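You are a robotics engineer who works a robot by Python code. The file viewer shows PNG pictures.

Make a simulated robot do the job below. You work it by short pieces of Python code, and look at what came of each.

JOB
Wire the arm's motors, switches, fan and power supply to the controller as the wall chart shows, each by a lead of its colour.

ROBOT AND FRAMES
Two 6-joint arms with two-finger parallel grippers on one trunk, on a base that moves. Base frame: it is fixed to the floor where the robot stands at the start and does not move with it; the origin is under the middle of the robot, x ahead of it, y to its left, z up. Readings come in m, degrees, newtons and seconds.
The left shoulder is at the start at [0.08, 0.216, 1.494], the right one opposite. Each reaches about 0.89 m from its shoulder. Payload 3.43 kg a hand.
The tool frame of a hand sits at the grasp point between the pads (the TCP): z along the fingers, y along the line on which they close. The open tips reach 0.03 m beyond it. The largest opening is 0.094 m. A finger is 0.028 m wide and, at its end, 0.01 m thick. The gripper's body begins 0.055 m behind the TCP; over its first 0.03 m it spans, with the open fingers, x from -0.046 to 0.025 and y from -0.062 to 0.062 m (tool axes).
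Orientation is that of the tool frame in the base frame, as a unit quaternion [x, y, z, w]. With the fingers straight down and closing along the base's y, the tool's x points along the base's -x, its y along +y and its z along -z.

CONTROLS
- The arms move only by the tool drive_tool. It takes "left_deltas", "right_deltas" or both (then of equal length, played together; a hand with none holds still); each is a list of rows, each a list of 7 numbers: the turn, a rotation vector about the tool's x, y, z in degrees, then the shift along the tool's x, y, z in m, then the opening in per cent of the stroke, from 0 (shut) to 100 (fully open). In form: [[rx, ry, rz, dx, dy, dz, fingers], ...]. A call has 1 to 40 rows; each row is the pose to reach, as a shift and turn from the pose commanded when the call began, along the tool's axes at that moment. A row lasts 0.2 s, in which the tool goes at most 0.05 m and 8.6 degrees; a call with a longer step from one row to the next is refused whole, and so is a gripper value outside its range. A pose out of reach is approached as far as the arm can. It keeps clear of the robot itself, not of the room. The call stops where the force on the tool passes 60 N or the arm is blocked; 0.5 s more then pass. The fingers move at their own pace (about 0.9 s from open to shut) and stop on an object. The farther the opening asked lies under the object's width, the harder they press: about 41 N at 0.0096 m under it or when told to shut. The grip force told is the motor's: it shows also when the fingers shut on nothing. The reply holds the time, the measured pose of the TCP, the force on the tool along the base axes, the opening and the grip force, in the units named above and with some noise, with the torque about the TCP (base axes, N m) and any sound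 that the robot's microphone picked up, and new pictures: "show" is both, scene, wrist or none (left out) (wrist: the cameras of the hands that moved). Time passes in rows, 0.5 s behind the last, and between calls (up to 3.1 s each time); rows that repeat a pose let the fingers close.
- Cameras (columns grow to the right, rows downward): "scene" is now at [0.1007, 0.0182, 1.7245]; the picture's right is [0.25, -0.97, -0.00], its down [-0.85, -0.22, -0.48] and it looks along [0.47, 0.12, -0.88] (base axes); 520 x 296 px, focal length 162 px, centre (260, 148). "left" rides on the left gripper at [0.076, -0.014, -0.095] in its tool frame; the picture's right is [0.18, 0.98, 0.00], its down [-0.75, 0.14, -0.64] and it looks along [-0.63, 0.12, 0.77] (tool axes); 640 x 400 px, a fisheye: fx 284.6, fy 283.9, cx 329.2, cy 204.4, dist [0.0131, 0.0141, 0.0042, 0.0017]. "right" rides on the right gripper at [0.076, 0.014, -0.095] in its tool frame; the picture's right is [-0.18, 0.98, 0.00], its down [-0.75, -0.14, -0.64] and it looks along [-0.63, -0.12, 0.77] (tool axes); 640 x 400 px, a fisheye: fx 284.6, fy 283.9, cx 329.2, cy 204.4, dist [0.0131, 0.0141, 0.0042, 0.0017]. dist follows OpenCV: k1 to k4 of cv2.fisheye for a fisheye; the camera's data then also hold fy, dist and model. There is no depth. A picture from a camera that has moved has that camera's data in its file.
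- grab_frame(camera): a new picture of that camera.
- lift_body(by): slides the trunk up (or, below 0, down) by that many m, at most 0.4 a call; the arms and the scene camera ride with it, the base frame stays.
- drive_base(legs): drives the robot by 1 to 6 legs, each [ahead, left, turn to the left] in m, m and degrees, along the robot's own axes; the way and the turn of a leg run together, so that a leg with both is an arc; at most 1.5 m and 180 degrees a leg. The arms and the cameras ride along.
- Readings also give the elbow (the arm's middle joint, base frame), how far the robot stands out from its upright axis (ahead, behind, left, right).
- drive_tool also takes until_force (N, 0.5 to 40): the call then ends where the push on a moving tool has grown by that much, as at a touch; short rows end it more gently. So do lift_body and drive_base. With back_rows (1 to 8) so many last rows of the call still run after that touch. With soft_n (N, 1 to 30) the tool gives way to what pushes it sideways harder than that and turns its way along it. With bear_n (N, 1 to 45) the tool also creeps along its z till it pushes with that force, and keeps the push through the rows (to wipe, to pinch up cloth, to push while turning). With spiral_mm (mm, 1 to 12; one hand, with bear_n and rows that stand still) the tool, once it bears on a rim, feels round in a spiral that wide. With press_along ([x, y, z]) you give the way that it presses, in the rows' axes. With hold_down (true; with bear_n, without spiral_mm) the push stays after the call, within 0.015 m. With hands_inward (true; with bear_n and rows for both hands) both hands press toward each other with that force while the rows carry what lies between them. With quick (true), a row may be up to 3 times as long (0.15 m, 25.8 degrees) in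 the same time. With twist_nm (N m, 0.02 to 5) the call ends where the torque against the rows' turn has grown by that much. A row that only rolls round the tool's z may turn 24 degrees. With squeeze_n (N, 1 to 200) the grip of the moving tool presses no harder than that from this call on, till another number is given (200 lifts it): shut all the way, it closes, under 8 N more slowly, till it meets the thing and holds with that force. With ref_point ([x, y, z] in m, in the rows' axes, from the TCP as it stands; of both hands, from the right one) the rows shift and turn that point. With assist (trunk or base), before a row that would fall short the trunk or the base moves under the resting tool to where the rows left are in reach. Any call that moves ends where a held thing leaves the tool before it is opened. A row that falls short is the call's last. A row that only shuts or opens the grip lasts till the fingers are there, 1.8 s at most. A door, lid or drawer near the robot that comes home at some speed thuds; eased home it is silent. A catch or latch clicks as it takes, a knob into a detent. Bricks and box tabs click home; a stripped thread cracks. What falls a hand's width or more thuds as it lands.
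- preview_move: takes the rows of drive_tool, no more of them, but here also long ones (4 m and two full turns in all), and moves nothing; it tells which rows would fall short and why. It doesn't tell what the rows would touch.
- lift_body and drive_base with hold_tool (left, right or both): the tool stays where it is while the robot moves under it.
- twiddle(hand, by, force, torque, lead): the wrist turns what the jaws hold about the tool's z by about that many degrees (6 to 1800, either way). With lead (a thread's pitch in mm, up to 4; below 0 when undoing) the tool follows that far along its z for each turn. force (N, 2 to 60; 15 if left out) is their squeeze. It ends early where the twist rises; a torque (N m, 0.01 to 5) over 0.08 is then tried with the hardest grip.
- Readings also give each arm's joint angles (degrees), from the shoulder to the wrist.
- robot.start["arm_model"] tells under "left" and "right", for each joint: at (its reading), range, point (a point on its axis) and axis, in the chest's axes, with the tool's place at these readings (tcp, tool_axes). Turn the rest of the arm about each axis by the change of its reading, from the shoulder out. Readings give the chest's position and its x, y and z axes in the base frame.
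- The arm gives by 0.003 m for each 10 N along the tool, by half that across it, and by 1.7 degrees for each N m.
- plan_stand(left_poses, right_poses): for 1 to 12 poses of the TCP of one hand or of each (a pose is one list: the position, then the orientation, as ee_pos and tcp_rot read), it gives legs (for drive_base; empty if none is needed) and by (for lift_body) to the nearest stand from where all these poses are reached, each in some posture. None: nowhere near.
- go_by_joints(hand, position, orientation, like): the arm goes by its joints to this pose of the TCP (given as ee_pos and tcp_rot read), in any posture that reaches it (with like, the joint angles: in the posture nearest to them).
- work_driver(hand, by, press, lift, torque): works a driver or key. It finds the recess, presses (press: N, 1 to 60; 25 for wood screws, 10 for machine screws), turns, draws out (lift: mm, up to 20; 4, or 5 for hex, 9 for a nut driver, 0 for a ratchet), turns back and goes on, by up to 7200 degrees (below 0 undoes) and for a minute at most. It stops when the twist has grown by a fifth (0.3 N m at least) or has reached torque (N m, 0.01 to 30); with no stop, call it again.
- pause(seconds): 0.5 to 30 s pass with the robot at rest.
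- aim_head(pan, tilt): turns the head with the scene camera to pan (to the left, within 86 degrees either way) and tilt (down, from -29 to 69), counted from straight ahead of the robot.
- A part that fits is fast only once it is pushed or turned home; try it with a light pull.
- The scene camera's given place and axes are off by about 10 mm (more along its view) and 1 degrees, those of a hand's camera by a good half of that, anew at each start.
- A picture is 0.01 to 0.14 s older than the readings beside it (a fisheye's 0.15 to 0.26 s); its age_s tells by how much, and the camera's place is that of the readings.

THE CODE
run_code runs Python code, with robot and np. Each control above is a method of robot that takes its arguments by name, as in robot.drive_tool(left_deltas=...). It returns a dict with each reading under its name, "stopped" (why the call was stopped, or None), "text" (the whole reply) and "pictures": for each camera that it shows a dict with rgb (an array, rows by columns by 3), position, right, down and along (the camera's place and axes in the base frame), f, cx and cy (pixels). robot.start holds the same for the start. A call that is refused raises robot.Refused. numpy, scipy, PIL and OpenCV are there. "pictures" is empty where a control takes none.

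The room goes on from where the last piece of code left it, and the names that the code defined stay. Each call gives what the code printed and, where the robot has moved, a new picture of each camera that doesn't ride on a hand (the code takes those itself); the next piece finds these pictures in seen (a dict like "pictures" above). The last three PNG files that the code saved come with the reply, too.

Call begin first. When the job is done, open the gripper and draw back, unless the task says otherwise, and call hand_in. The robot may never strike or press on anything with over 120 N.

Request:
begin()

```text
The code runs in /workdir/runs/start0.
clock: 0.0
left_ee_pos: [0.4725, 0.4289, 0.9958]
left_tcp_rot: [0.0, 1.0, 0.0, 0.0]
left_wrist_force: [0.1, -0.2, -0.2]
left_torque: [0.02, -0.02, 0.0]
left_gripper_width: 0.0941
left_gripper_force: 0.1
left_joint angles: [28.4, 15.2, 0.0, 90.2, 0.0, -105.4, -28.4]
left_elbow: [0.1966, 0.2775, 1.1545]
right_ee_pos: [0.544, -0.4341, 1.0262]
right_tcp_rot: [0.001, 1.0, 0.0, 0.0]
right_wrist_force: [0.3, 0.2, -0.2]
right_torque: [-0.02, -0.01, 0.0]
right_gripper_width: 0.0941
right_gripper_force: 0.0
right_joint angles: [25.3, 27.0, 0.0, 77.7, 0.0, -104.6, -25.3]
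right_elbow: [0.2589, -0.3013, 1.188]
trunk travel left (down, up): [-0.825, 0.015]
robot x, y, heading: [0.0015, -0.0005, -0.1]
stands out: [0.595, 0.332, 0.49, 0.498]
chest position: [0.0012, -0.001, 1.4941]
chest axes: [[1.0, 0.0, -0.0002], [0.0, 1.0, 0.0], [0.0002, 0.0, 1.0]]
head pan, tilt: [14.5, 61.2]
at 0 s; pictures: scene
```

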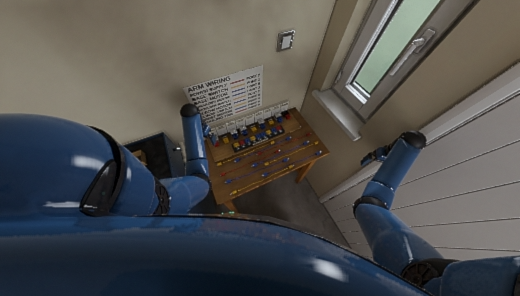

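```python
from PIL import Image
import cv2, json
print({k:v for k,v in robot.start.items() if k not in('pictures','text')})
def save(p,name,s=1):
    im=Image.fromarray(p['rgb'])
    if s!=1: im=im.resize((int(im.width*s),int(im.height*s)),Image.LANCZOS)
    im.save(name)
for c in ['left','right']:
    r=robot.grab_frame(camera=c)
    p=r['pictures'][c]
    print({k:v for k,v in p.items() if k!='rgb'})
    save(p,c+'.png',2)
r=robot.aim_head(pan=0,tilt=45)
save(r['pictures']['scene'],'scene.png',3)
print({k:v for k,v in r['pictures']['scene'].items() if k!='rgb'})
```

```text
{'stopped': None, 'clock': 0.0, 'left_ee_pos': [0.4725, 0.4289, 0.9958], 'left_tcp_rot': [0.0, 1.0, 0.0, 0.0], 'left_wrist_force': [0.1, -0.2, -0.2], 'left_torque': [0.02, -0.02, 0.0], 'left_gripper_width': 0.0941, 'left_gripper_force': 0.1, 'left_joint angles': [28.4, 15.2, 0.0, 90.2, 0.0, -105.4, -28.4], 'left_elbow': [0.1966, 0.2775, 1.1545], 'right_ee_pos': [0.544, -0.4341, 1.0262], 'right_tcp_rot': [0.001, 1.0, 0.0, 0.0], 'right_wrist_force': [0.3, 0.2, -0.2], 'right_torque': [-0.02, -0.01, 0.0], 'right_gripper_width': 0.0941, 'right_gripper_force': 0.0, 'right_joint angles': [25.3, 27.0, 0.0, 77.7, 0.0, -104.6, -25.3], 'right_elbow': [0.2589, -0.3013, 1.188], 'trunk travel left (down, up)': [-0.825, 0.015], 'robot x, y, heading': [0.0015, -0.0005, -0.1], 'stands out': [0.595, 0.332, 0.49, 0.498], 'chest position': [0.0012, -0.001, 1.4941], 'chest axes': [[1.0, 0.0, -0.0002], [0.0, 1.0, 0.0], [0.0002, 0.0, 1.0]], 'head pan, tilt': [14.5, 61.2], 'arm_model': {'left': {'at': [28.35, 15.2, 0.0, 90.15, 0.0, -105.35, -28.35], 'range': [[-107.0, 107.0], [-66.0, 124.0], [0.0, 0.0], [2.0, 147.0], [-164.0, 164.0], [-115.0, 115.0], [-172.0, 172.0]], 'point': [[0.0796, 0.2156, 0.1021], [0.0796, 0.2156, 0.0002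], [0.1048, 0.2292, -0.1047], [0.1948, 0.2777, -0.3398], [0.2897, 0.3289, -0.3486], [0.4729, 0.4278, -0.2913], [0.4729, 0.4278, -0.3613]], 'axis': [[-0.0002, 0.0, 1.0], [0.4749, -0.88, 0.0001], [0.0, 0.0, 0.0], [0.4749, -0.88, 0.0001], [-0.8486, -0.458, -0.265], [0.4749, -0.88, 0.0001], [-0.0002, -0.0001, 1.0]], 'slides': [False, False, False, False, False, False, False], 'tcp': [0.473, 0.4278, -0.4963], 'tool_axes': [[-1.0, -0.0001, -0.0002], [-0.0001, 1.0, 0.0001], [0.0002, 0.0001, -1.0]]}, 'right': {'at': [25.34, 26.96, 0.0, 77.68, -0.01, -104.64, -25.34], 'range': [[-107.0, 107.0], [-66.0, 124.0], [0.0, 0.0], [2.0, 147.0], [-164.0, 164.0], [-115.0, 115.0], [-172.0, 172.0]], 'point': [[0.0796, -0.2156, 0.1021], [0.0796, -0.2156, 0.0002], [0.1242, -0.2367, -0.0967], [0.258, -0.3001, -0.306], [0.3553, -0.3462, -0.3161], [0.5441, -0.4356, -0.2615], [0.5441, -0.4356, -0.3315]], 'axis': [[0.0002, 0.0, -1.0], [-0.428, -0.9038, -0.0001], [0.0, 0.0, 0.0], [-0.428, -0.9038, -0.0001], [0.8744, -0.4141, 0.253], [-0.4281, -0.9037, 0.0], [0.0001, -0.0001, -1.0]], 'slides': [False, False, False, False, False, False, False], 'tcp': [0.5442, -0.4356, -0.4665], 'tool_axes': [[-1.0, 0.0001, -0.0001], [0.0001, 1.0, -0.0001], [0.0001, -0.0001, -1.0]]}}}
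{'position': array([0.3977, 0.4139, 1.0923]), 'right': array([-0.1832,  0.9831,  0.001 ]), 'down': array([0.7539, 0.1399, 0.6419]), 'along': array([ 0.6309,  0.1183, -0.7667]), 'f': 284.6, 'cx': 329.2, 'cy': 204.4, 'fy': 283.9, 'dist': array([0.0131, 0.0141, 0.0042, 0.0017]), 'model': 'fisheye', 'age_s': 0.219}
{'position': array([ 0.4699, -0.4203,  1.1213]), 'right': array([ 0.1844,  0.9829, -0.001 ]), 'down': array([ 0.7534, -0.1407,  0.6423]), 'along': array([ 0.6312, -0.1192, -0.7665]), 'f': 284.6, 'cx': 329.2, 'cy': 204.4, 'fy': 283.9, 'dist': array([0.0131, 0.0141, 0.0042, 0.0017]), 'model': 'fisheye', 'age_s': 0.152}
{'position': array([1.2270e-01, 1.0000e-04, 1.7479e+00]), 'right': array([ 9.e-04, -1.e+00,  0.e+00]), 'down': array([-7.066e-01, -7.000e-04, -7.076e-01]), 'along': array([ 7.076e-01,  7.000e-04, -7.066e-01]), 'f': 162.4, 'cx': 260.0, 'cy': 148.0, 'age_s': 0.117}
at 1 s; pictures: scene, left.png, right.png, scene.png
```

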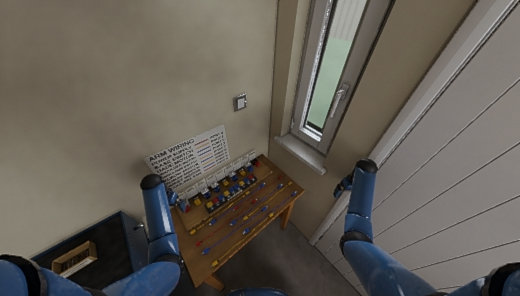

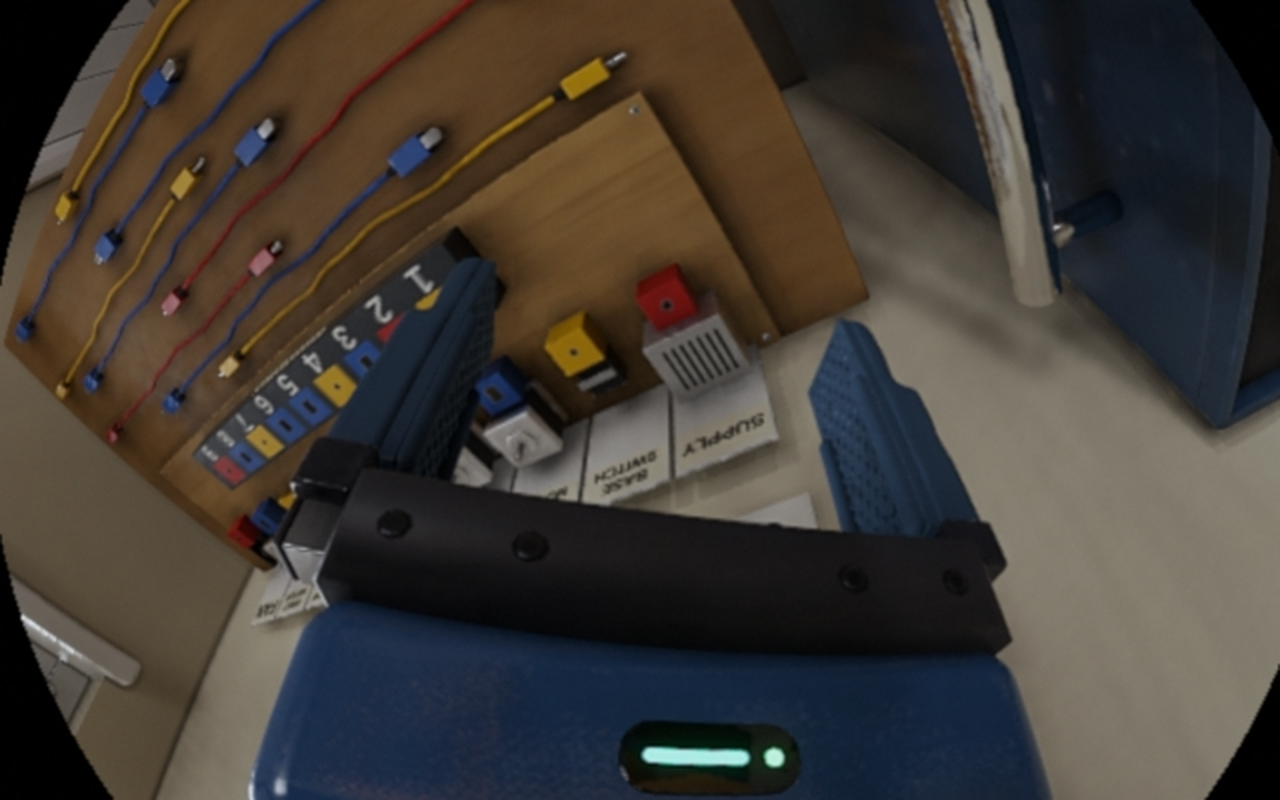

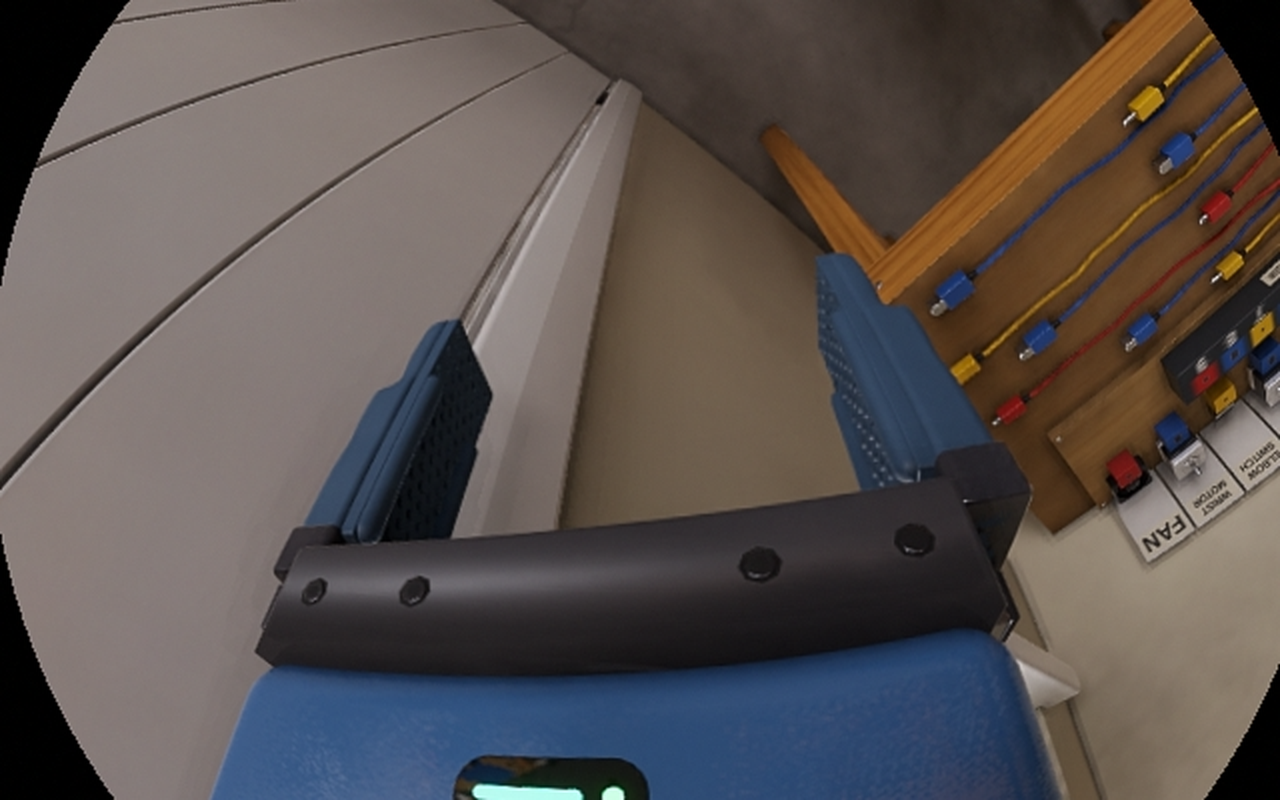

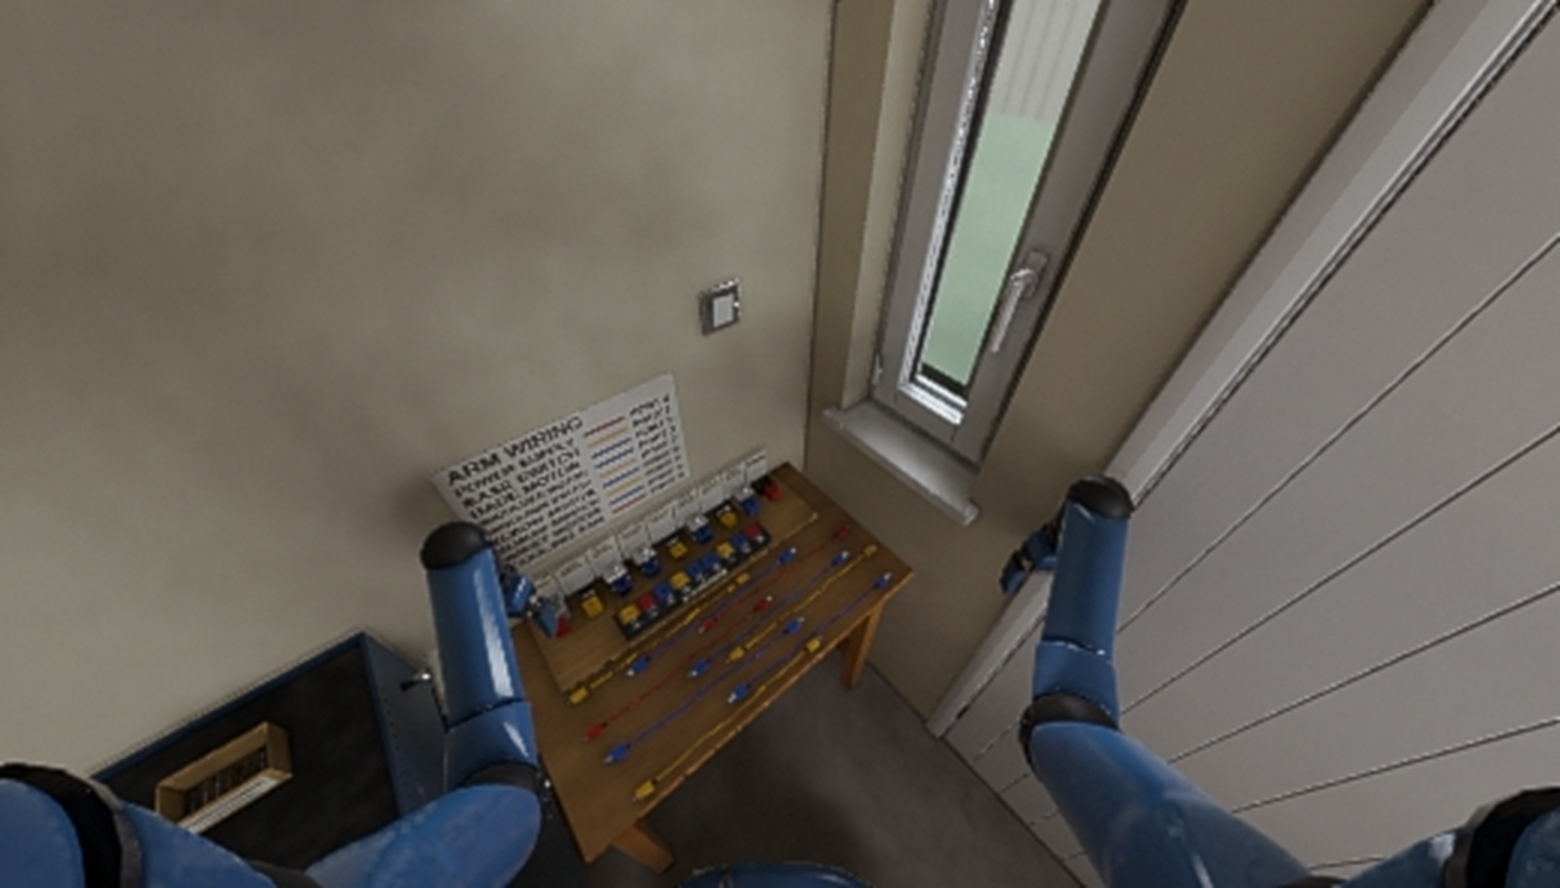

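```python
from scipy.spatial.transform import Rotation as R
def ray(p,u,v):
    if p.get('model')=='fisheye':
        x=(u-p['cx'])/p['f']; y=(v-p['cy'])/p['fy']
        td=np.hypot(x,y); th=td; k=p['dist']
        for _ in range(20):
            t2=th*th
            f=th*(1+k[0]*t2+k[1]*t2**2+k[2]*t2**3+k[3]*t2**4)-td
            df=1+3*k[0]*t2+5*k[1]*t2**2+7*k[2]*t2**3+9*k[3]*t2**4
            th-=f/df
        s=np.sin(th)/td if td>1e-9 else 1
        d=np.array([x*s,y*s,np.cos(th)])
    else:
        d=np.array([(u-p['cx'])/p['f'],(v-p['cy'])/p['f'],1.0])
    w=d[0]*np.array(p['right'])+d[1]*np.array(p['down'])+d[2]*np.array(p['along'])
    return np.array(p['position'],float),w/np.linalg.norm(w)
def proj(p,X):
    X=np.atleast_2d(X)-np.array(p['position'])
    x=X@np.array(p['right']);y=X@np.array(p['down']);z=X@np.array(p['along'])
    if p.get('model')=='fisheye':
        r=np.hypot(x,y)+1e-12; th=np.arctan2(r,z);k=p['dist'];t2=th*th
        td=th*(1+k[0]*t2+k[1]*t2**2+k[2]*t2**3+k[3]*t2**4)
        return np.stack([p['cx']+p['f']*td*x/r,p['cy']+p['fy']*td*y/r],-1)
    return np.stack([p['cx']+p['f']*x/z,p['cy']+p['f']*y/z],-1)
def onz(p,u,v,z):
    o,d=ray(p,u,v); return o+d*(z-o[2])/d[2]
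def tri(obs):
    A=np.zeros((3,3));b=np.zeros(3);rs=[]
    for p,u,v in obs:
        o,d=ray(p,u,v);M=np.eye(3)-np.outer(d,d);A+=M;b+=M@o;rs.append((o,M))
    X=np.linalg.solve(A,b)
    return X,[round(float(np.linalg.norm(M@(X-o))),4) for o,M in rs]
np.set_printoptions(precision=4,suppress=True)
S0=r['pictures']['scene']
L0=robot.grab_frame(camera='left')['pictures']['left']
R0=robot.grab_frame(camera='right')['pictures']['right']
print('yellow plug',tri([(S0,579/3,694/3),(L0,585/2,80/2)]))
print('blue plug',tri([(S0,639/3,664/3),(L0,411/2,155/2)]))
print('blue plug R',tri([(S0,882/3,581/3),(R0,955/2,290/2)]))
print('red plug R',tri([(S0,841/3,532/3),(R0,1012/2,408/2),(L0,114/2,433/2)]))
for z in(0.7,0.75):
  for n,u,v in [('RF',913,573),('LF',587,862),('RB',785,463)]:
    print(z,n,onz(S0,u/3,v/3,z))
  print('LB',onz(L0,868/2,298/2,z))
```

```text
yellow plug (array([0.4431, 0.3818, 0.758 ]), [0.0015, 0.0015])
blue plug (array([0.499 , 0.2796, 0.7581]), [0.0016, 0.0016])
blue plug R (array([ 0.6866, -0.2295,  0.757 ]), [0.0059, 0.0059])
red plug R (array([ 0.8255, -0.1469,  0.7524]), [0.0091, 0.0068, 0.0034])
0.7 RF [ 0.7331 -0.3193  0.7   ]
0.7 LF [0.2033 0.3162 0.7   ]
0.7 RB [ 1.0933 -0.0136  0.7   ]
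LB [0.574  0.6201 0.7   ]
0.75 RF [ 0.704  -0.3041  0.75  ]
0.75 LF [0.1994 0.3011 0.75  ]
0.75 RB [ 1.047  -0.0129  0.75  ]
LB [0.5515 0.5938 0.75  ]
at 1 s; pictures: none, as the robot has not moved
```

```python
ST={}
def upd(r):
    for k,v in r.items():
        if k not in('pictures','text'): ST[k]=v
    return r
upd(r)
GR={'left':100,'right':100}
def pose(h): return np.array(ST[h+'_ee_pos'],float),R.from_quat(ST[h+'_tcp_rot'])
def rows_to(h,P,Q,g=None,step=0.04,astep=7.5,hold=0,n=None):
    p,q=pose(h)
    if g is None: g=GR[h]
    dp=q.inv().apply(np.array(P)-p); rv=np.degrees((q.inv()*Q).as_rotvec())
    if n is None: n=int(max(1,np.ceil(np.linalg.norm(dp)/step),np.ceil(np.linalg.norm(rv)/astep)))
    rows=[list(map(float,list(rv*i/n)+list(dp*i/n)+[g])) for i in range(1,n+1)]
    return rows+[rows[-1]]*hold
def mv(h,P,Q=None,g=None,step=0.04,astep=7.5,hold=0,quiet=False,**kw):
    if Q is None: Q=pose(h)[1]
    if g is not None: GR[h]=g
    rows=rows_to(h,P,Q,g,step,astep,hold)
    r=upd(robot.drive_tool(**{h+'_deltas':rows},**kw))
    p,q=pose(h)
    e=np.linalg.norm(p-P);ea=np.degrees((q.inv()*Q).magnitude())
    if r['stopped'] or ((e>0.003 or ea>1.5) ) or not quiet:
        print(h,'stopped',r['stopped'],'err',round(e,4),round(ea,2),'F',ST[h+'_wrist_force'],'w',ST[h+'_gripper_width'])
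    return r
def cam(c): 
    r=robot.grab_frame(camera=c); return r['pictures'][c]
print(r.keys())
QD=R.from_quat([0,1,0,0])
r=mv('left',[0.36,0.27,1.10],QD)
r=mv('right',[0.36,-0.25,1.10],QD)
print(r['text'])
r=upd(robot.aim_head(pan=40,tilt=45))
save(r['pictures']['scene'],'scene.png',3)
S1=r['pictures']['scene']
r=upd(robot.aim_head(pan=-70,tilt=50))
save(r['pictures']['scene'],'scene2.png',2)
S2=r['pictures']['scene']
```

```text
dict_keys(['stopped', 'text', 'clock', 'left_ee_pos', 'left_tcp_rot', 'left_wrist_force', 'left_torque', 'left_gripper_width', 'left_gripper_force', 'left_joint angles', 'left_elbow', 'right_ee_pos', 'right_tcp_rot', 'right_wrist_force', 'right_torque', 'right_gripper_width', 'right_gripper_force', 'right_joint angles', 'right_elbow', 'trunk travel left (down, up)', 'robot x, y, heading', 'stands out', 'chest position', 'chest axes', 'head pan, tilt', 'pictures'])
left stopped None err 0.1355 0.28 F [-0.6, 0.2, -0.4] w 0.0941
right stopped None err 0.1766 0.16 F [-0.1, 0.2, -0.3] w 0.0941
clock: 3.9
left_ee_pos: [0.4303, 0.3665, 1.0361]
left_tcp_rot: [0.001, 1.0, 0.002, 0.001]
left_wrist_force: [-1.3, 0.0, 0.5]
left_torque: [0.0, 0.02, 0.06]
left_gripper_width: 0.0941
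left_gripper_force: 0.1
left_joint angles: [23.4, 6.4, 0.0, 109.1, -0.1, -115.3, -23.5]
left_elbow: [0.1522, 0.2468, 1.1386]
right_ee_pos: [0.4806, -0.369, 1.0503]
right_tcp_rot: [0.0, 1.0, -0.001, 0.001]
right_wrist_force: [-0.1, 0.2, -0.3]
right_torque: [-0.02, 0.03, 0.02]
right_gripper_width: 0.0941
right_gripper_force: 0.0
right_joint angles: [21.1, 14.3, 0.0, 101.2, 0.0, -115.3, -21.1]
right_elbow: [0.1953, -0.2612, 1.1517]
right hand out of reach, approached as far as the arm can: row 3 (row 3: joint 5 at its end (1 is at the shoulder); short by 0.021 m and 0.0 degrees)
right joints allow a turn about the tool's z of: [190.0, -150.0]
trunk travel left (down, up): [-0.825, 0.015]
robot x, y, heading: [0.0015, -0.0005, -0.1]
stands out: [0.531, 0.332, 0.429, 0.433]
chest position: [0.0014, -0.0014, 1.4941]
chest axes: [[1.0, 0.0, -0.0004], [0.0, 1.0, 0.0003], [0.0004, -0.0003, 1.0]]
head pan, tilt: [0.0, 44.9]
at 8 s; pictures: scene, scene.png, scene2.png
```

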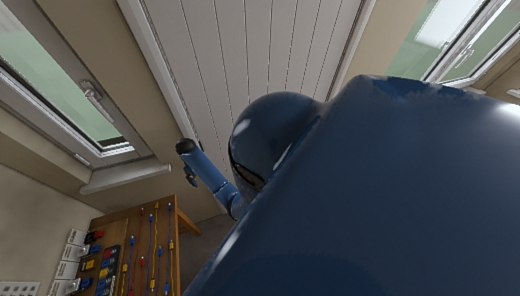

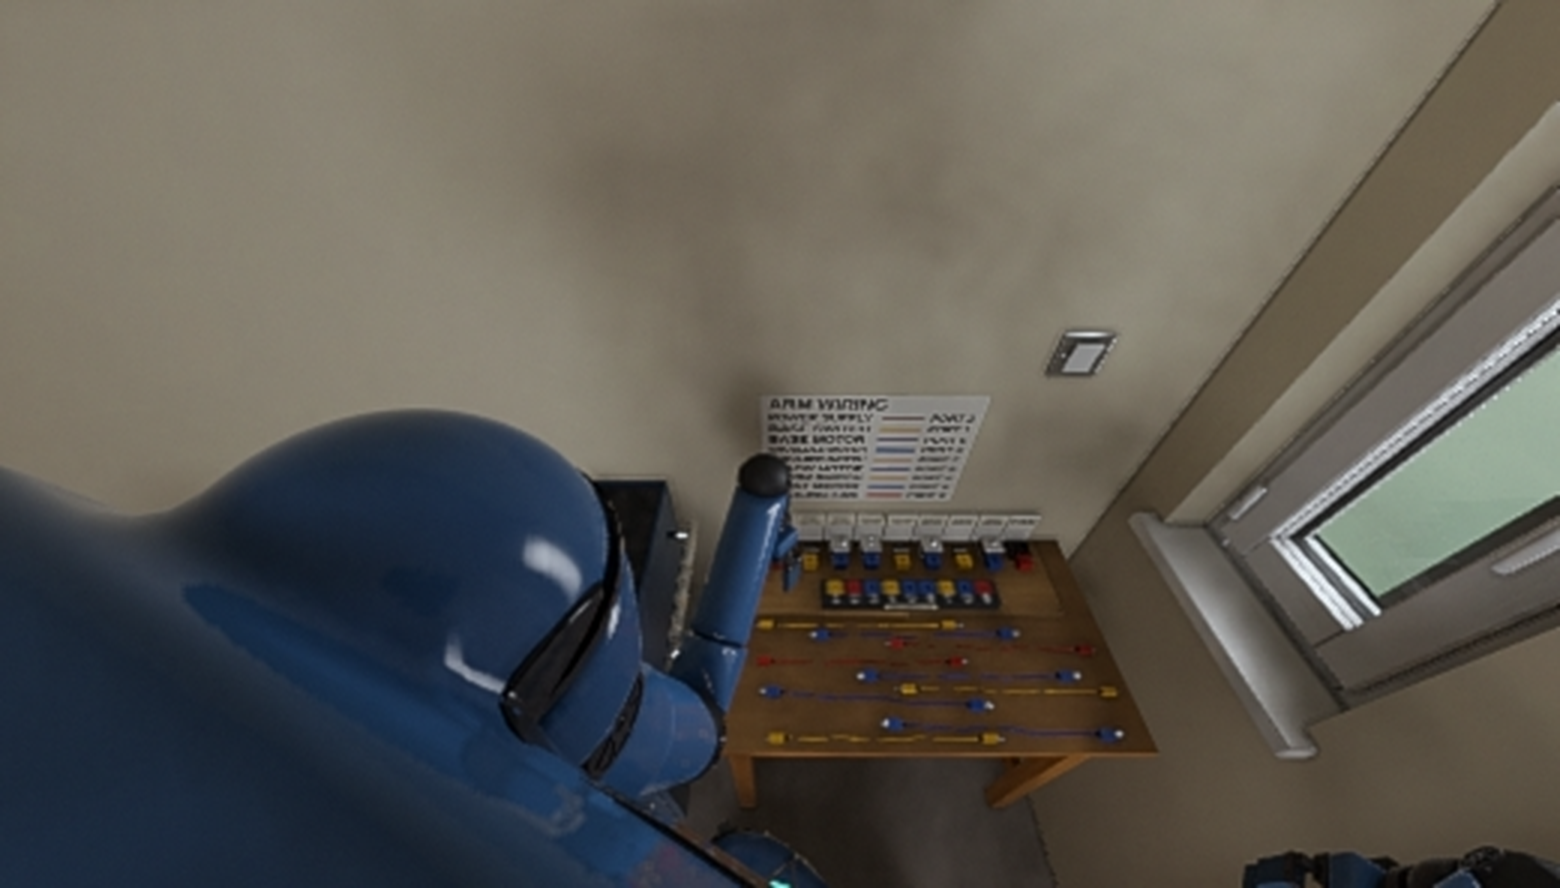

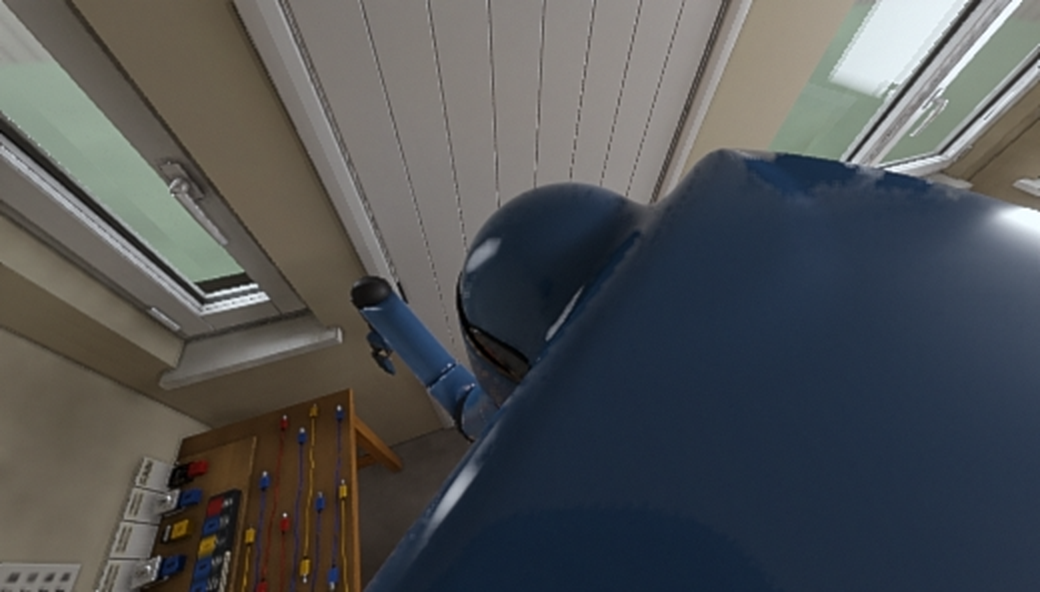

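```python
TH=np.radians(40.0)
RT=R.from_euler('z',TH)
def toT(X): return RT.inv().apply(X)
def toB(X): return RT.apply(X)
for n,o in dict(RF=[(S0,913/3,573/3),(S1,1157/3,751/3),(S2,351/2,390/2),(R0,885/2,300/2)],
  RB=[(S0,785/3,463/3),(S1,1057/3,540/3),(R0,1055/2,533/2)],
  sillF=[(S0,968/3,524/3),(S1,1280/3,755/3),(S2,342/2,340/2)],
  sillB=[(S0,825/3,412/3),(S1,1130/3,518/3),(S2,160/2,378/2)],
  chartTL=[(S0,430/3,475/3),(S1,761/3,396/3)],
  chartTR=[(S0,670/3,374/3),(S1,990/3,396/3)],
  chartBR=[(S0,690/3,476/3),(S1,950/3,501/3)],
  cabBR=[(S0,363/3,632/3),(S1,668/3,481/3)],
  switch=[(S0,721/3,307/3),(S1,1081/3,354/3)],
  fanlabel=[(S0,764/3,449/3),(S1,1041/3,515/3),(R0,1148/2,563/2)],
  ).items():
    X,e=tri(o);print(n,toT(X),e)
for z in (0.8,0.9,1.0): print('cab',toT(onz(S0,363/3,632/3,z)),toT(onz(S1,668/3,481/3,z)))
print('LF',toT(onz(S0,587/3,862/3,.75)),'LB',toT(onz(L0,868/2,298/2,.75)))
print('floor wall',toT(onz(S0,930/3,730/3,0)),toT(onz(S0,1080/3,880/3,0)))
print('base front',toT(onz(S0,770/3,864/3,0.3)))
```

```text
RF [ 0.3346 -0.6678  0.7841] [0.0029, 0.0012, 0.0087, 0.0061]
RB [ 0.7862 -0.6861  0.7612] [0.0089, 0.0062, 0.0117]
sillF [ 0.2949 -0.7357  0.9491] [0.0012, 0.0065, 0.0075]
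sillB [ 0.6701 -0.697   1.0143] [0.0015, 0.0226, 0.0238]
chartTL [0.7746 0.0115 1.2143] [0.0051, 0.0051]
chartTR [ 0.7938 -0.3955  1.1936] [0.0009, 0.0009]
chartBR [ 0.7638 -0.3813  0.9356] [0.0041, 0.0041]
cabBR [0.7291 0.1943 1.0393] [0.003, 0.003]
switch [ 0.8176 -0.5368  1.2692] [0.0029, 0.0029]
fanlabel [ 0.7812 -0.6073  0.867 ] [0.0048, 0.0064, 0.0084]
cab [0.9485 0.2859 0.8   ] [0.9314 0.2674 0.8   ]
cab [0.8583 0.2474 0.9   ] [0.8453 0.2371 0.9   ]
cab [0.7682 0.209  1.    ] [0.7592 0.2069 1.    ]
LF [0.3463 0.1025 0.75  ] LB [0.8042 0.1004 0.75  ]
floor wall [ 0.1358 -0.7394  0.    ] [-0.3465 -0.7577  0.    ]
base front [ 0.1916 -0.131   0.3   ]
at 8 s; pictures: none, as the robot has not moved
```

```python
r=mv('left',[0.53,0.18,1.08],QD)
r=mv('right',[0.53,-0.18,1.08],QD)
print(ST['stands out'],ST['left_joint angles'],ST['right_joint angles'])
upd(robot.aim_head(pan=0,tilt=55))
# first back a little and to the right along the table, then turn
d=toB([-0.08,-0.10,0])
r=upd(robot.drive_base(legs=[[float(d[0]),float(d[1]),0],[0,0,40.0]]))
print(r['stopped'],ST['robot x, y, heading'],toT(ST['robot x, y, heading'][:2]+[0]))
save(r['pictures']['scene'],'scene.png',3)
```

```text
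left stopped None err 0.1912 0.67 F [-0.8, -0.4, 0.0] w 0.0941
right stopped None err 0.1887 0.69 F [0.7, 0.6, 0.4] w 0.0941
[0.531, 0.332, 0.408, 0.423] [19.7, 7.0, 0.0, 108.8, -0.1, -115.1, -19.8] [20.0, 14.0, 0.0, 101.8, 0.3, -115.1, -19.9]
None [0.0032, -0.1253, 39.9] [-0.0781 -0.098   0.    ]
at 14 s; pictures: scene, scene.png
```

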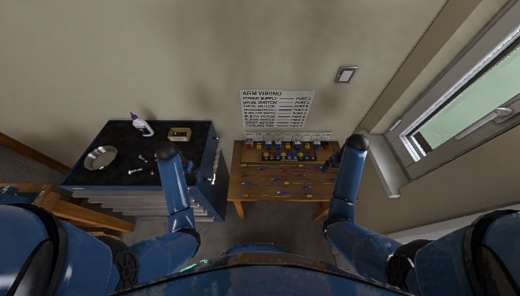

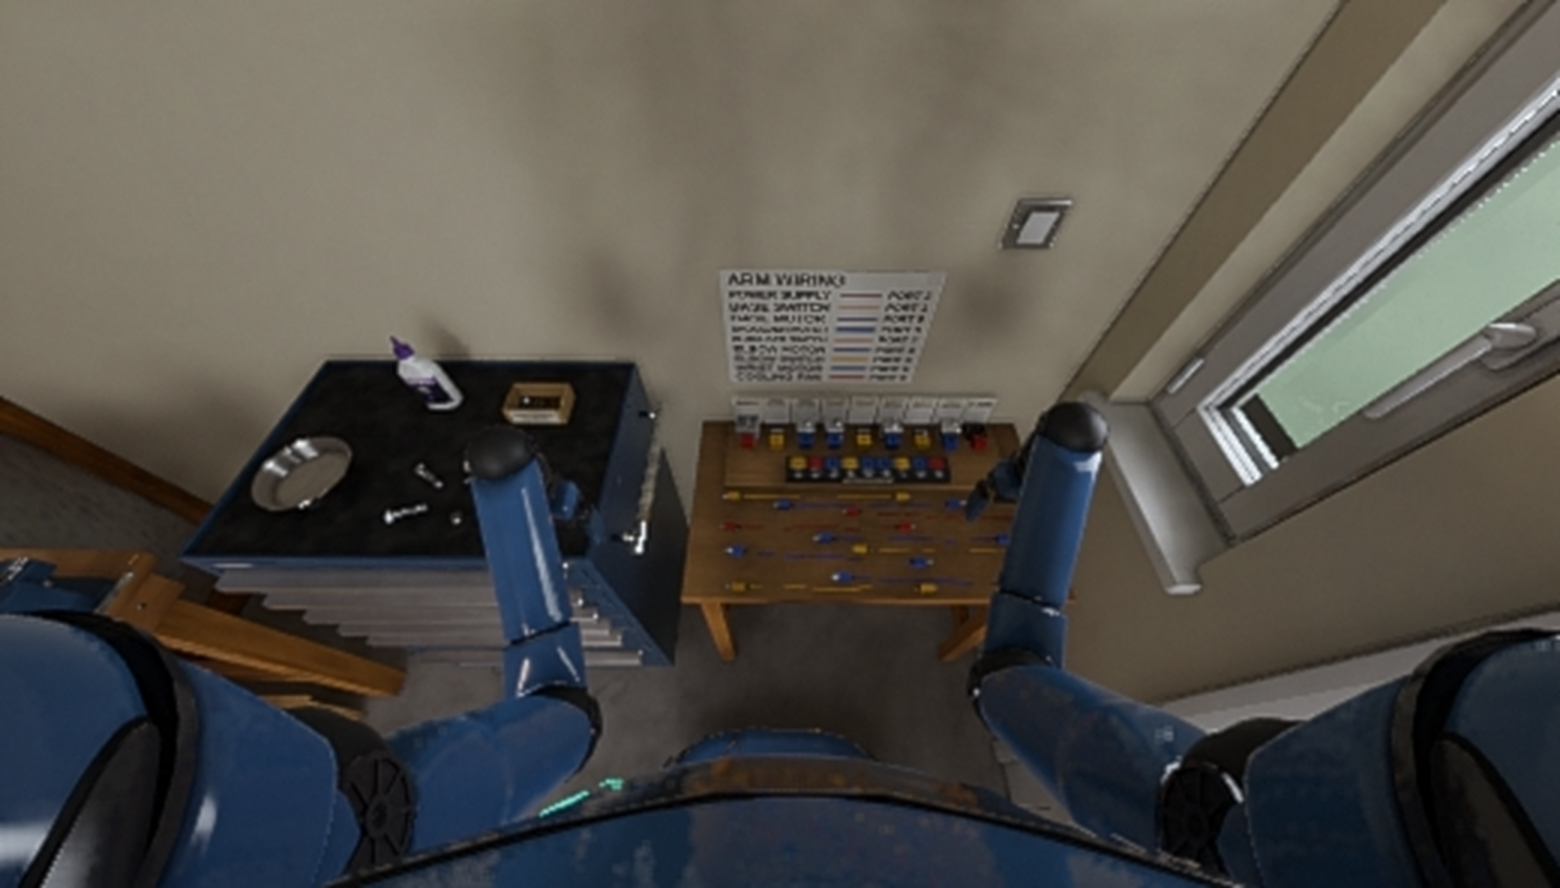

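```python
S3=r['pictures']['scene']
print(r['text'])
X,e=tri([(S0,363/3,632/3),(S1,668/3,481/3),(S3,634/3,362/3)]);print(toT(X),e)
for uv in[(590,560),(180,555),(634,362)]: print(toT(onz(S3,uv[0]/3,uv[1]/3,X[2])))
print(toT(pose('left')[0]),toT(pose('right')[0]))
L=cam('left');save(L,'left.png',2)
AM=robot.start['arm_model']
JI=[0,1,3,4,5,6]
def fk(h,q,full=False):
    m=AM[h];Rm=np.eye(3);t=np.zeros(3);pts=[];axs=[]
    for j in range(7):
        a=np.array(m['axis'][j]);p=np.array(m['point'][j])
        pts.append(Rm@p+t);axs.append(Rm@a)
        if j==2: continue
        Rj=R.from_rotvec(a/np.linalg.norm(a)*np.radians(q[j]-m['at'][j])).as_matrix()
        t=t+Rm@(p-Rj@p);Rm=Rm@Rj
    P=Rm@np.array(m['tcp'])+t;Q=Rm@np.array(m['tool_axes']).T
    return (P,Q,pts,axs) if full else (P,Q)
def chest(): return np.array(ST['chest position']),np.array(ST['chest axes']).T
for h in('left','right'):
    P,Q=fk(h,ST[h+'_joint angles']);c,C=chest();print(c+C@P,pose(h)[0],(R.from_matrix(C@Q).inv()*pose(h)[1]).magnitude())
    P,Q,pts,axs=fk(h,[0]*7,True);print(P,Q,np.array(pts),np.array(axs),sep='\n')
```

```text
clock: 14.1
left_ee_pos: [0.1209, 0.4225, 1.0381]
left_tcp_rot: [-0.342, 0.94, 0.005, 0.005]
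left_wrist_force: [0.1, -0.1, -0.4]
left_torque: [-0.03, 0.01, 0.01]
left_gripper_width: 0.0941
left_gripper_force: 0.0
left_joint angles: [19.7, 7.0, 0.0, 108.9, -0.1, -115.1, -19.8]
left_elbow: [-0.0341, 0.1596, 1.1393]
right_ee_pos: [0.6055, -0.0927, 1.051]
right_tcp_rot: [-0.342, 0.94, 0.001, 0.006]
right_wrist_force: [0.1, 0.7, 0.0]
right_torque: [0.0, 0.0, -0.04]
right_gripper_width: 0.0941
right_gripper_force: 0.0
right_joint angles: [19.8, 14.0, 0.0, 101.9, 0.0, -115.1, -19.8]
right_elbow: [0.3184, -0.1995, 1.151]
trunk travel left (down, up): [-0.825, 0.015]
robot x, y, heading: [0.0032, -0.1253, 39.9]
stands out: [0.531, 0.391, 0.407, 0.423]
chest position: [0.0052, -0.1281, 1.4929]
chest axes: [[0.7659, 0.643, -0.0002], [-0.643, 0.7659, 0.0006], [0.0006, -0.0003, 1.0]]
head pan, tilt: [0.0, 54.9]
[0.7889 0.2177 0.9695] [0.0053, 0.0028, 0.0025]
[0.3354 0.2113 0.9695]
[0.3446 0.8906 0.9695]
[0.7854 0.2163 0.9695]
[0.3642 0.2459 1.0381] [ 0.4043 -0.4602  1.051 ]
[0.1216 0.4217 1.0386] [0.1209 0.4225 1.0381] 0.001038248428813056
[ 0.08    0.2156 -0.8848]
[[-1.     -0.0001  0.0002]
 [-0.0001  1.      0.0001]
 [-0.0002  0.0001 -1.    ]]
[[ 0.0796  0.2156  0.1021]
 [ 0.0796  0.2156  0.0002]
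 [ 0.0797  0.2156 -0.1085]
 [ 0.1168  0.2156 -0.3622]
 [ 0.0797  0.2156 -0.4639]
 [ 0.0799  0.2156 -0.6798]
 [ 0.0799  0.2156 -0.7498]]
[[-0.0002  0.      1.    ]
 [ 0.0001 -1.      0.    ]
 [ 0.      0.      0.    ]
 [ 0.0001 -1.      0.    ]
 [-0.0003 -0.      1.0001]
 [ 0.0001 -1.      0.    ]
 [-0.0002 -0.0001  1.    ]]
[ 0.6066 -0.0938  1.0506] [ 0.6055 -0.0927  1.051 ] 0.0021955109138775877
[ 0.0799 -0.2157 -0.8848]
[[-1.      0.      0.0002]
 [ 0.      1.     -0.0001]
 [-0.0002 -0.0001 -1.    ]]
[[ 0.0796 -0.2156  0.1021]
 [ 0.0796 -0.2156  0.0002]
 [ 0.0796 -0.2156 -0.1085]
 [ 0.1167 -0.2157 -0.3622]
 [ 0.0798 -0.2157 -0.4638]
 [ 0.0798 -0.2157 -0.6798]
 [ 0.0798 -0.2157 -0.7498]]
[[ 0.0002  0.     -1.    ]
 [-0.     -1.     -0.    ]
 [ 0.      0.      0.    ]
 [-0.     -1.     -0.    ]
 [ 0.0003  0.     -1.    ]
 [-0.     -1.      0.0001]
 [ 0.0002 -0.0001 -1.    ]]
at 14 s; pictures: left.png
```

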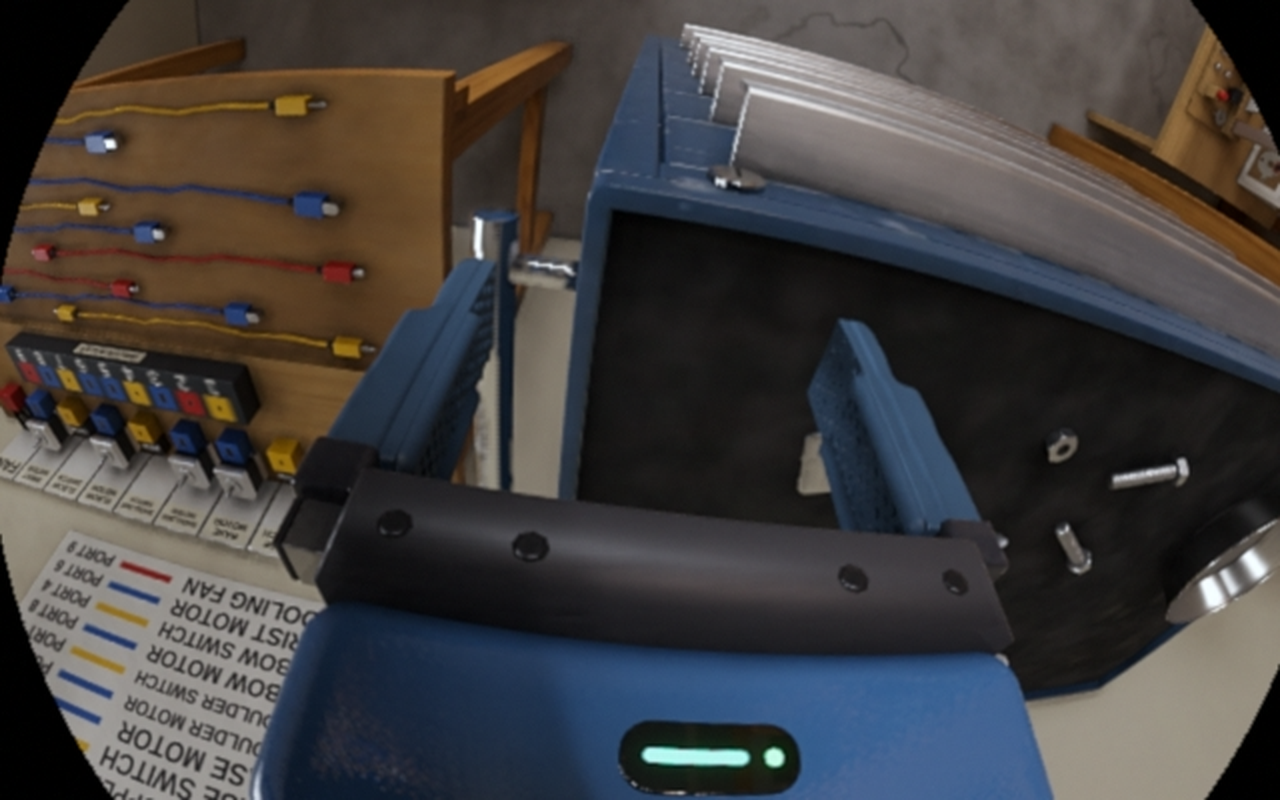

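```python
# ---- everything from here on is in the table frame T ----
def pose(h): return toT(np.array(ST[h+'_ee_pos'],float)),RT.inv()*R.from_quat(ST[h+'_tcp_rot'])
def chest(): return toT(np.array(ST['chest position'])),RT.inv().as_matrix()@np.array(ST['chest axes']).T
def picT(p):
    p=dict(p)
    for k in('position','right','down','along'): p[k]=toT(np.array(p[k],float))
    return p
def cam(c):
    r=robot.grab_frame(camera=c); upd(r); p=picT(r['pictures'][c])
    if c!='scene': p['tcp'],p['rot']=pose(c); p['hand']=c
    return p
def force(h): return toT(np.array(ST[h+'_wrist_force']))
def ori(yaw,tilt,roll=0):
    # yaw 0, tilt 0: fingers down, camera toward the robot. tilt>0: fingers point away from the camera's side
    return R.from_euler('z',yaw,degrees=True)*R.from_euler('y',-tilt,degrees=True)*QD*R.from_euler('z',roll,degrees=True)
LIM=np.array(AM['left']['range'])
def ik(h,P,Q,q0=None,ch=None,it=60):
    c,C=chest() if ch is None else ch
    Pl=C.T@(np.array(P)-c);Ql=C.T@Q.as_matrix()
    q=np.array(ST[h+'_joint angles'] if q0 is None else q0,float)
    for _ in range(it):
        p,Rq,pts,axs=fk(h,q,True)
        e=np.r_[Pl-p,0.3*R.from_matrix(Ql@Rq.T).as_rotvec()]
        if np.linalg.norm(e)<2e-4: break
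        J=np.array([np.r_[np.cross(axs[j],p-pts[j]),0.3*axs[j]] for j in JI]).T
        dq=np.linalg.solve(J.T@J+1e-5*np.eye(6),J.T@e)
        dq*=min(1,0.3/np.abs(dq).max())
        q[JI]+=np.degrees(dq)
    mar=min(min(q[j]-LIM[j,0],LIM[j,1]-q[j]) for j in JI)
    return q,float(np.linalg.norm(e)),float(mar)
def links(h,q,ch=None):
    c,C=chest() if ch is None else ch
    p,Rq,pts,axs=fk(h,q,True)
    return c+C@pts[1],c+C@pts[3],c+C@pts[5],c+C@p
def chk(h,P,Q,n=8,q0=None,p0=None,ch=None):
    p,q=pose(h) if p0 is None else p0
    qq=q0;worst=999;rv=(q.inv()*Q).as_rotvec();we=0
    for i in range(1,n+1):
        qq,e,m=ik(h,p+(np.array(P)-p)*i/n,q*R.from_rotvec(rv*i/n),qq,ch)
        worst=min(worst,m);we=max(we,e)
    return qq,we,worst
def mv(h,P,Q=None,g=None,step=0.04,astep=7.5,hold=0,quiet=False,check=True,**kw):
    if Q is None: Q=pose(h)[1]
    P=np.array(P,float)
    if check:
        qq,e,m=chk(h,P,Q)
        if e>0.002 or m<0.5: raise RuntimeError(f'{h} unreachable {qq.round(0)} e={e:.4f} margin={m:.1f}')
    if g is not None: GR[h]=g
    rows=rows_to(h,P,Q,g,step,astep,hold)
    r=upd(robot.drive_tool(**{h+'_deltas':rows},**kw))
    p,q=pose(h)
    e=np.linalg.norm(p-P);ea=np.degrees((q.inv()*Q).magnitude())
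    bad=r['stopped'] or e>0.004 or ea>2
    if bad or not quiet:
        print(h,'stopped',r['stopped'],'at',p,'err',round(e,4),round(ea,2),'F',force(h).round(1),'w',ST[h+'_gripper_width'])
    if bad and not any(k in kw for k in('until_force','bear_n','soft_n')):
        print(r['text']); raise RuntimeError('move fell short')
    return r
print(ori(0,45).as_matrix())
print(chk('left',[0.42,0.24,1.08],ori(0,25)),chk('right',[0.42,-0.42,1.05],ori(0,20)))
mv('left',[0.42,0.24,1.08],ori(0,25))
mv('left',[0.42,0.02,1.06],ori(0,25))
mv('right',[0.42,-0.36,1.05],ori(0,20))
print(ST['stands out'])
L=cam('left');Rr=cam('right');
Image.fromarray(L['rgb'][::-1,::-1]).resize((1600,1000),Image.LANCZOS).save('left.png')
Image.fromarray(Rr['rgb'][::-1,::-1]).resize((1600,1000),Image.LANCZOS).save('right.png')
```

```text
[[-0.7071  0.      0.7071]
 [ 0.      1.      0.    ]
 [-0.7071  0.     -0.7071]]
(array([ 20.7179,   4.2092,   0.    , 116.6598,   8.7114, -97.2348,
       -17.8209]), 1.6732329830376178e-07, 1.834294153276744) (array([ 16.489 ,   4.087 ,   0.    , 112.4239,   5.5782, -97.2231,
       -14.8408]), 1.9752475747438205e-07, 1.5916108139804948)
left stopped None at [0.4177 0.2419 1.0815] err 0.0033 0.19 F [0.2 0.4 1.2] w 0.0941
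left stopped None at [0.4229 0.0181 1.0587] err 0.0037 0.3 F [-0.6 -0.2  1.1] w 0.0941
right stopped None at [ 0.4204 -0.3616  1.0497] err 0.0017 0.52 F [-0.1 -1.  -0.1] w 0.0941
[0.527, 0.391, 0.339, 0.373]
at 19 s; pictures: scene, left.png, right.png
```

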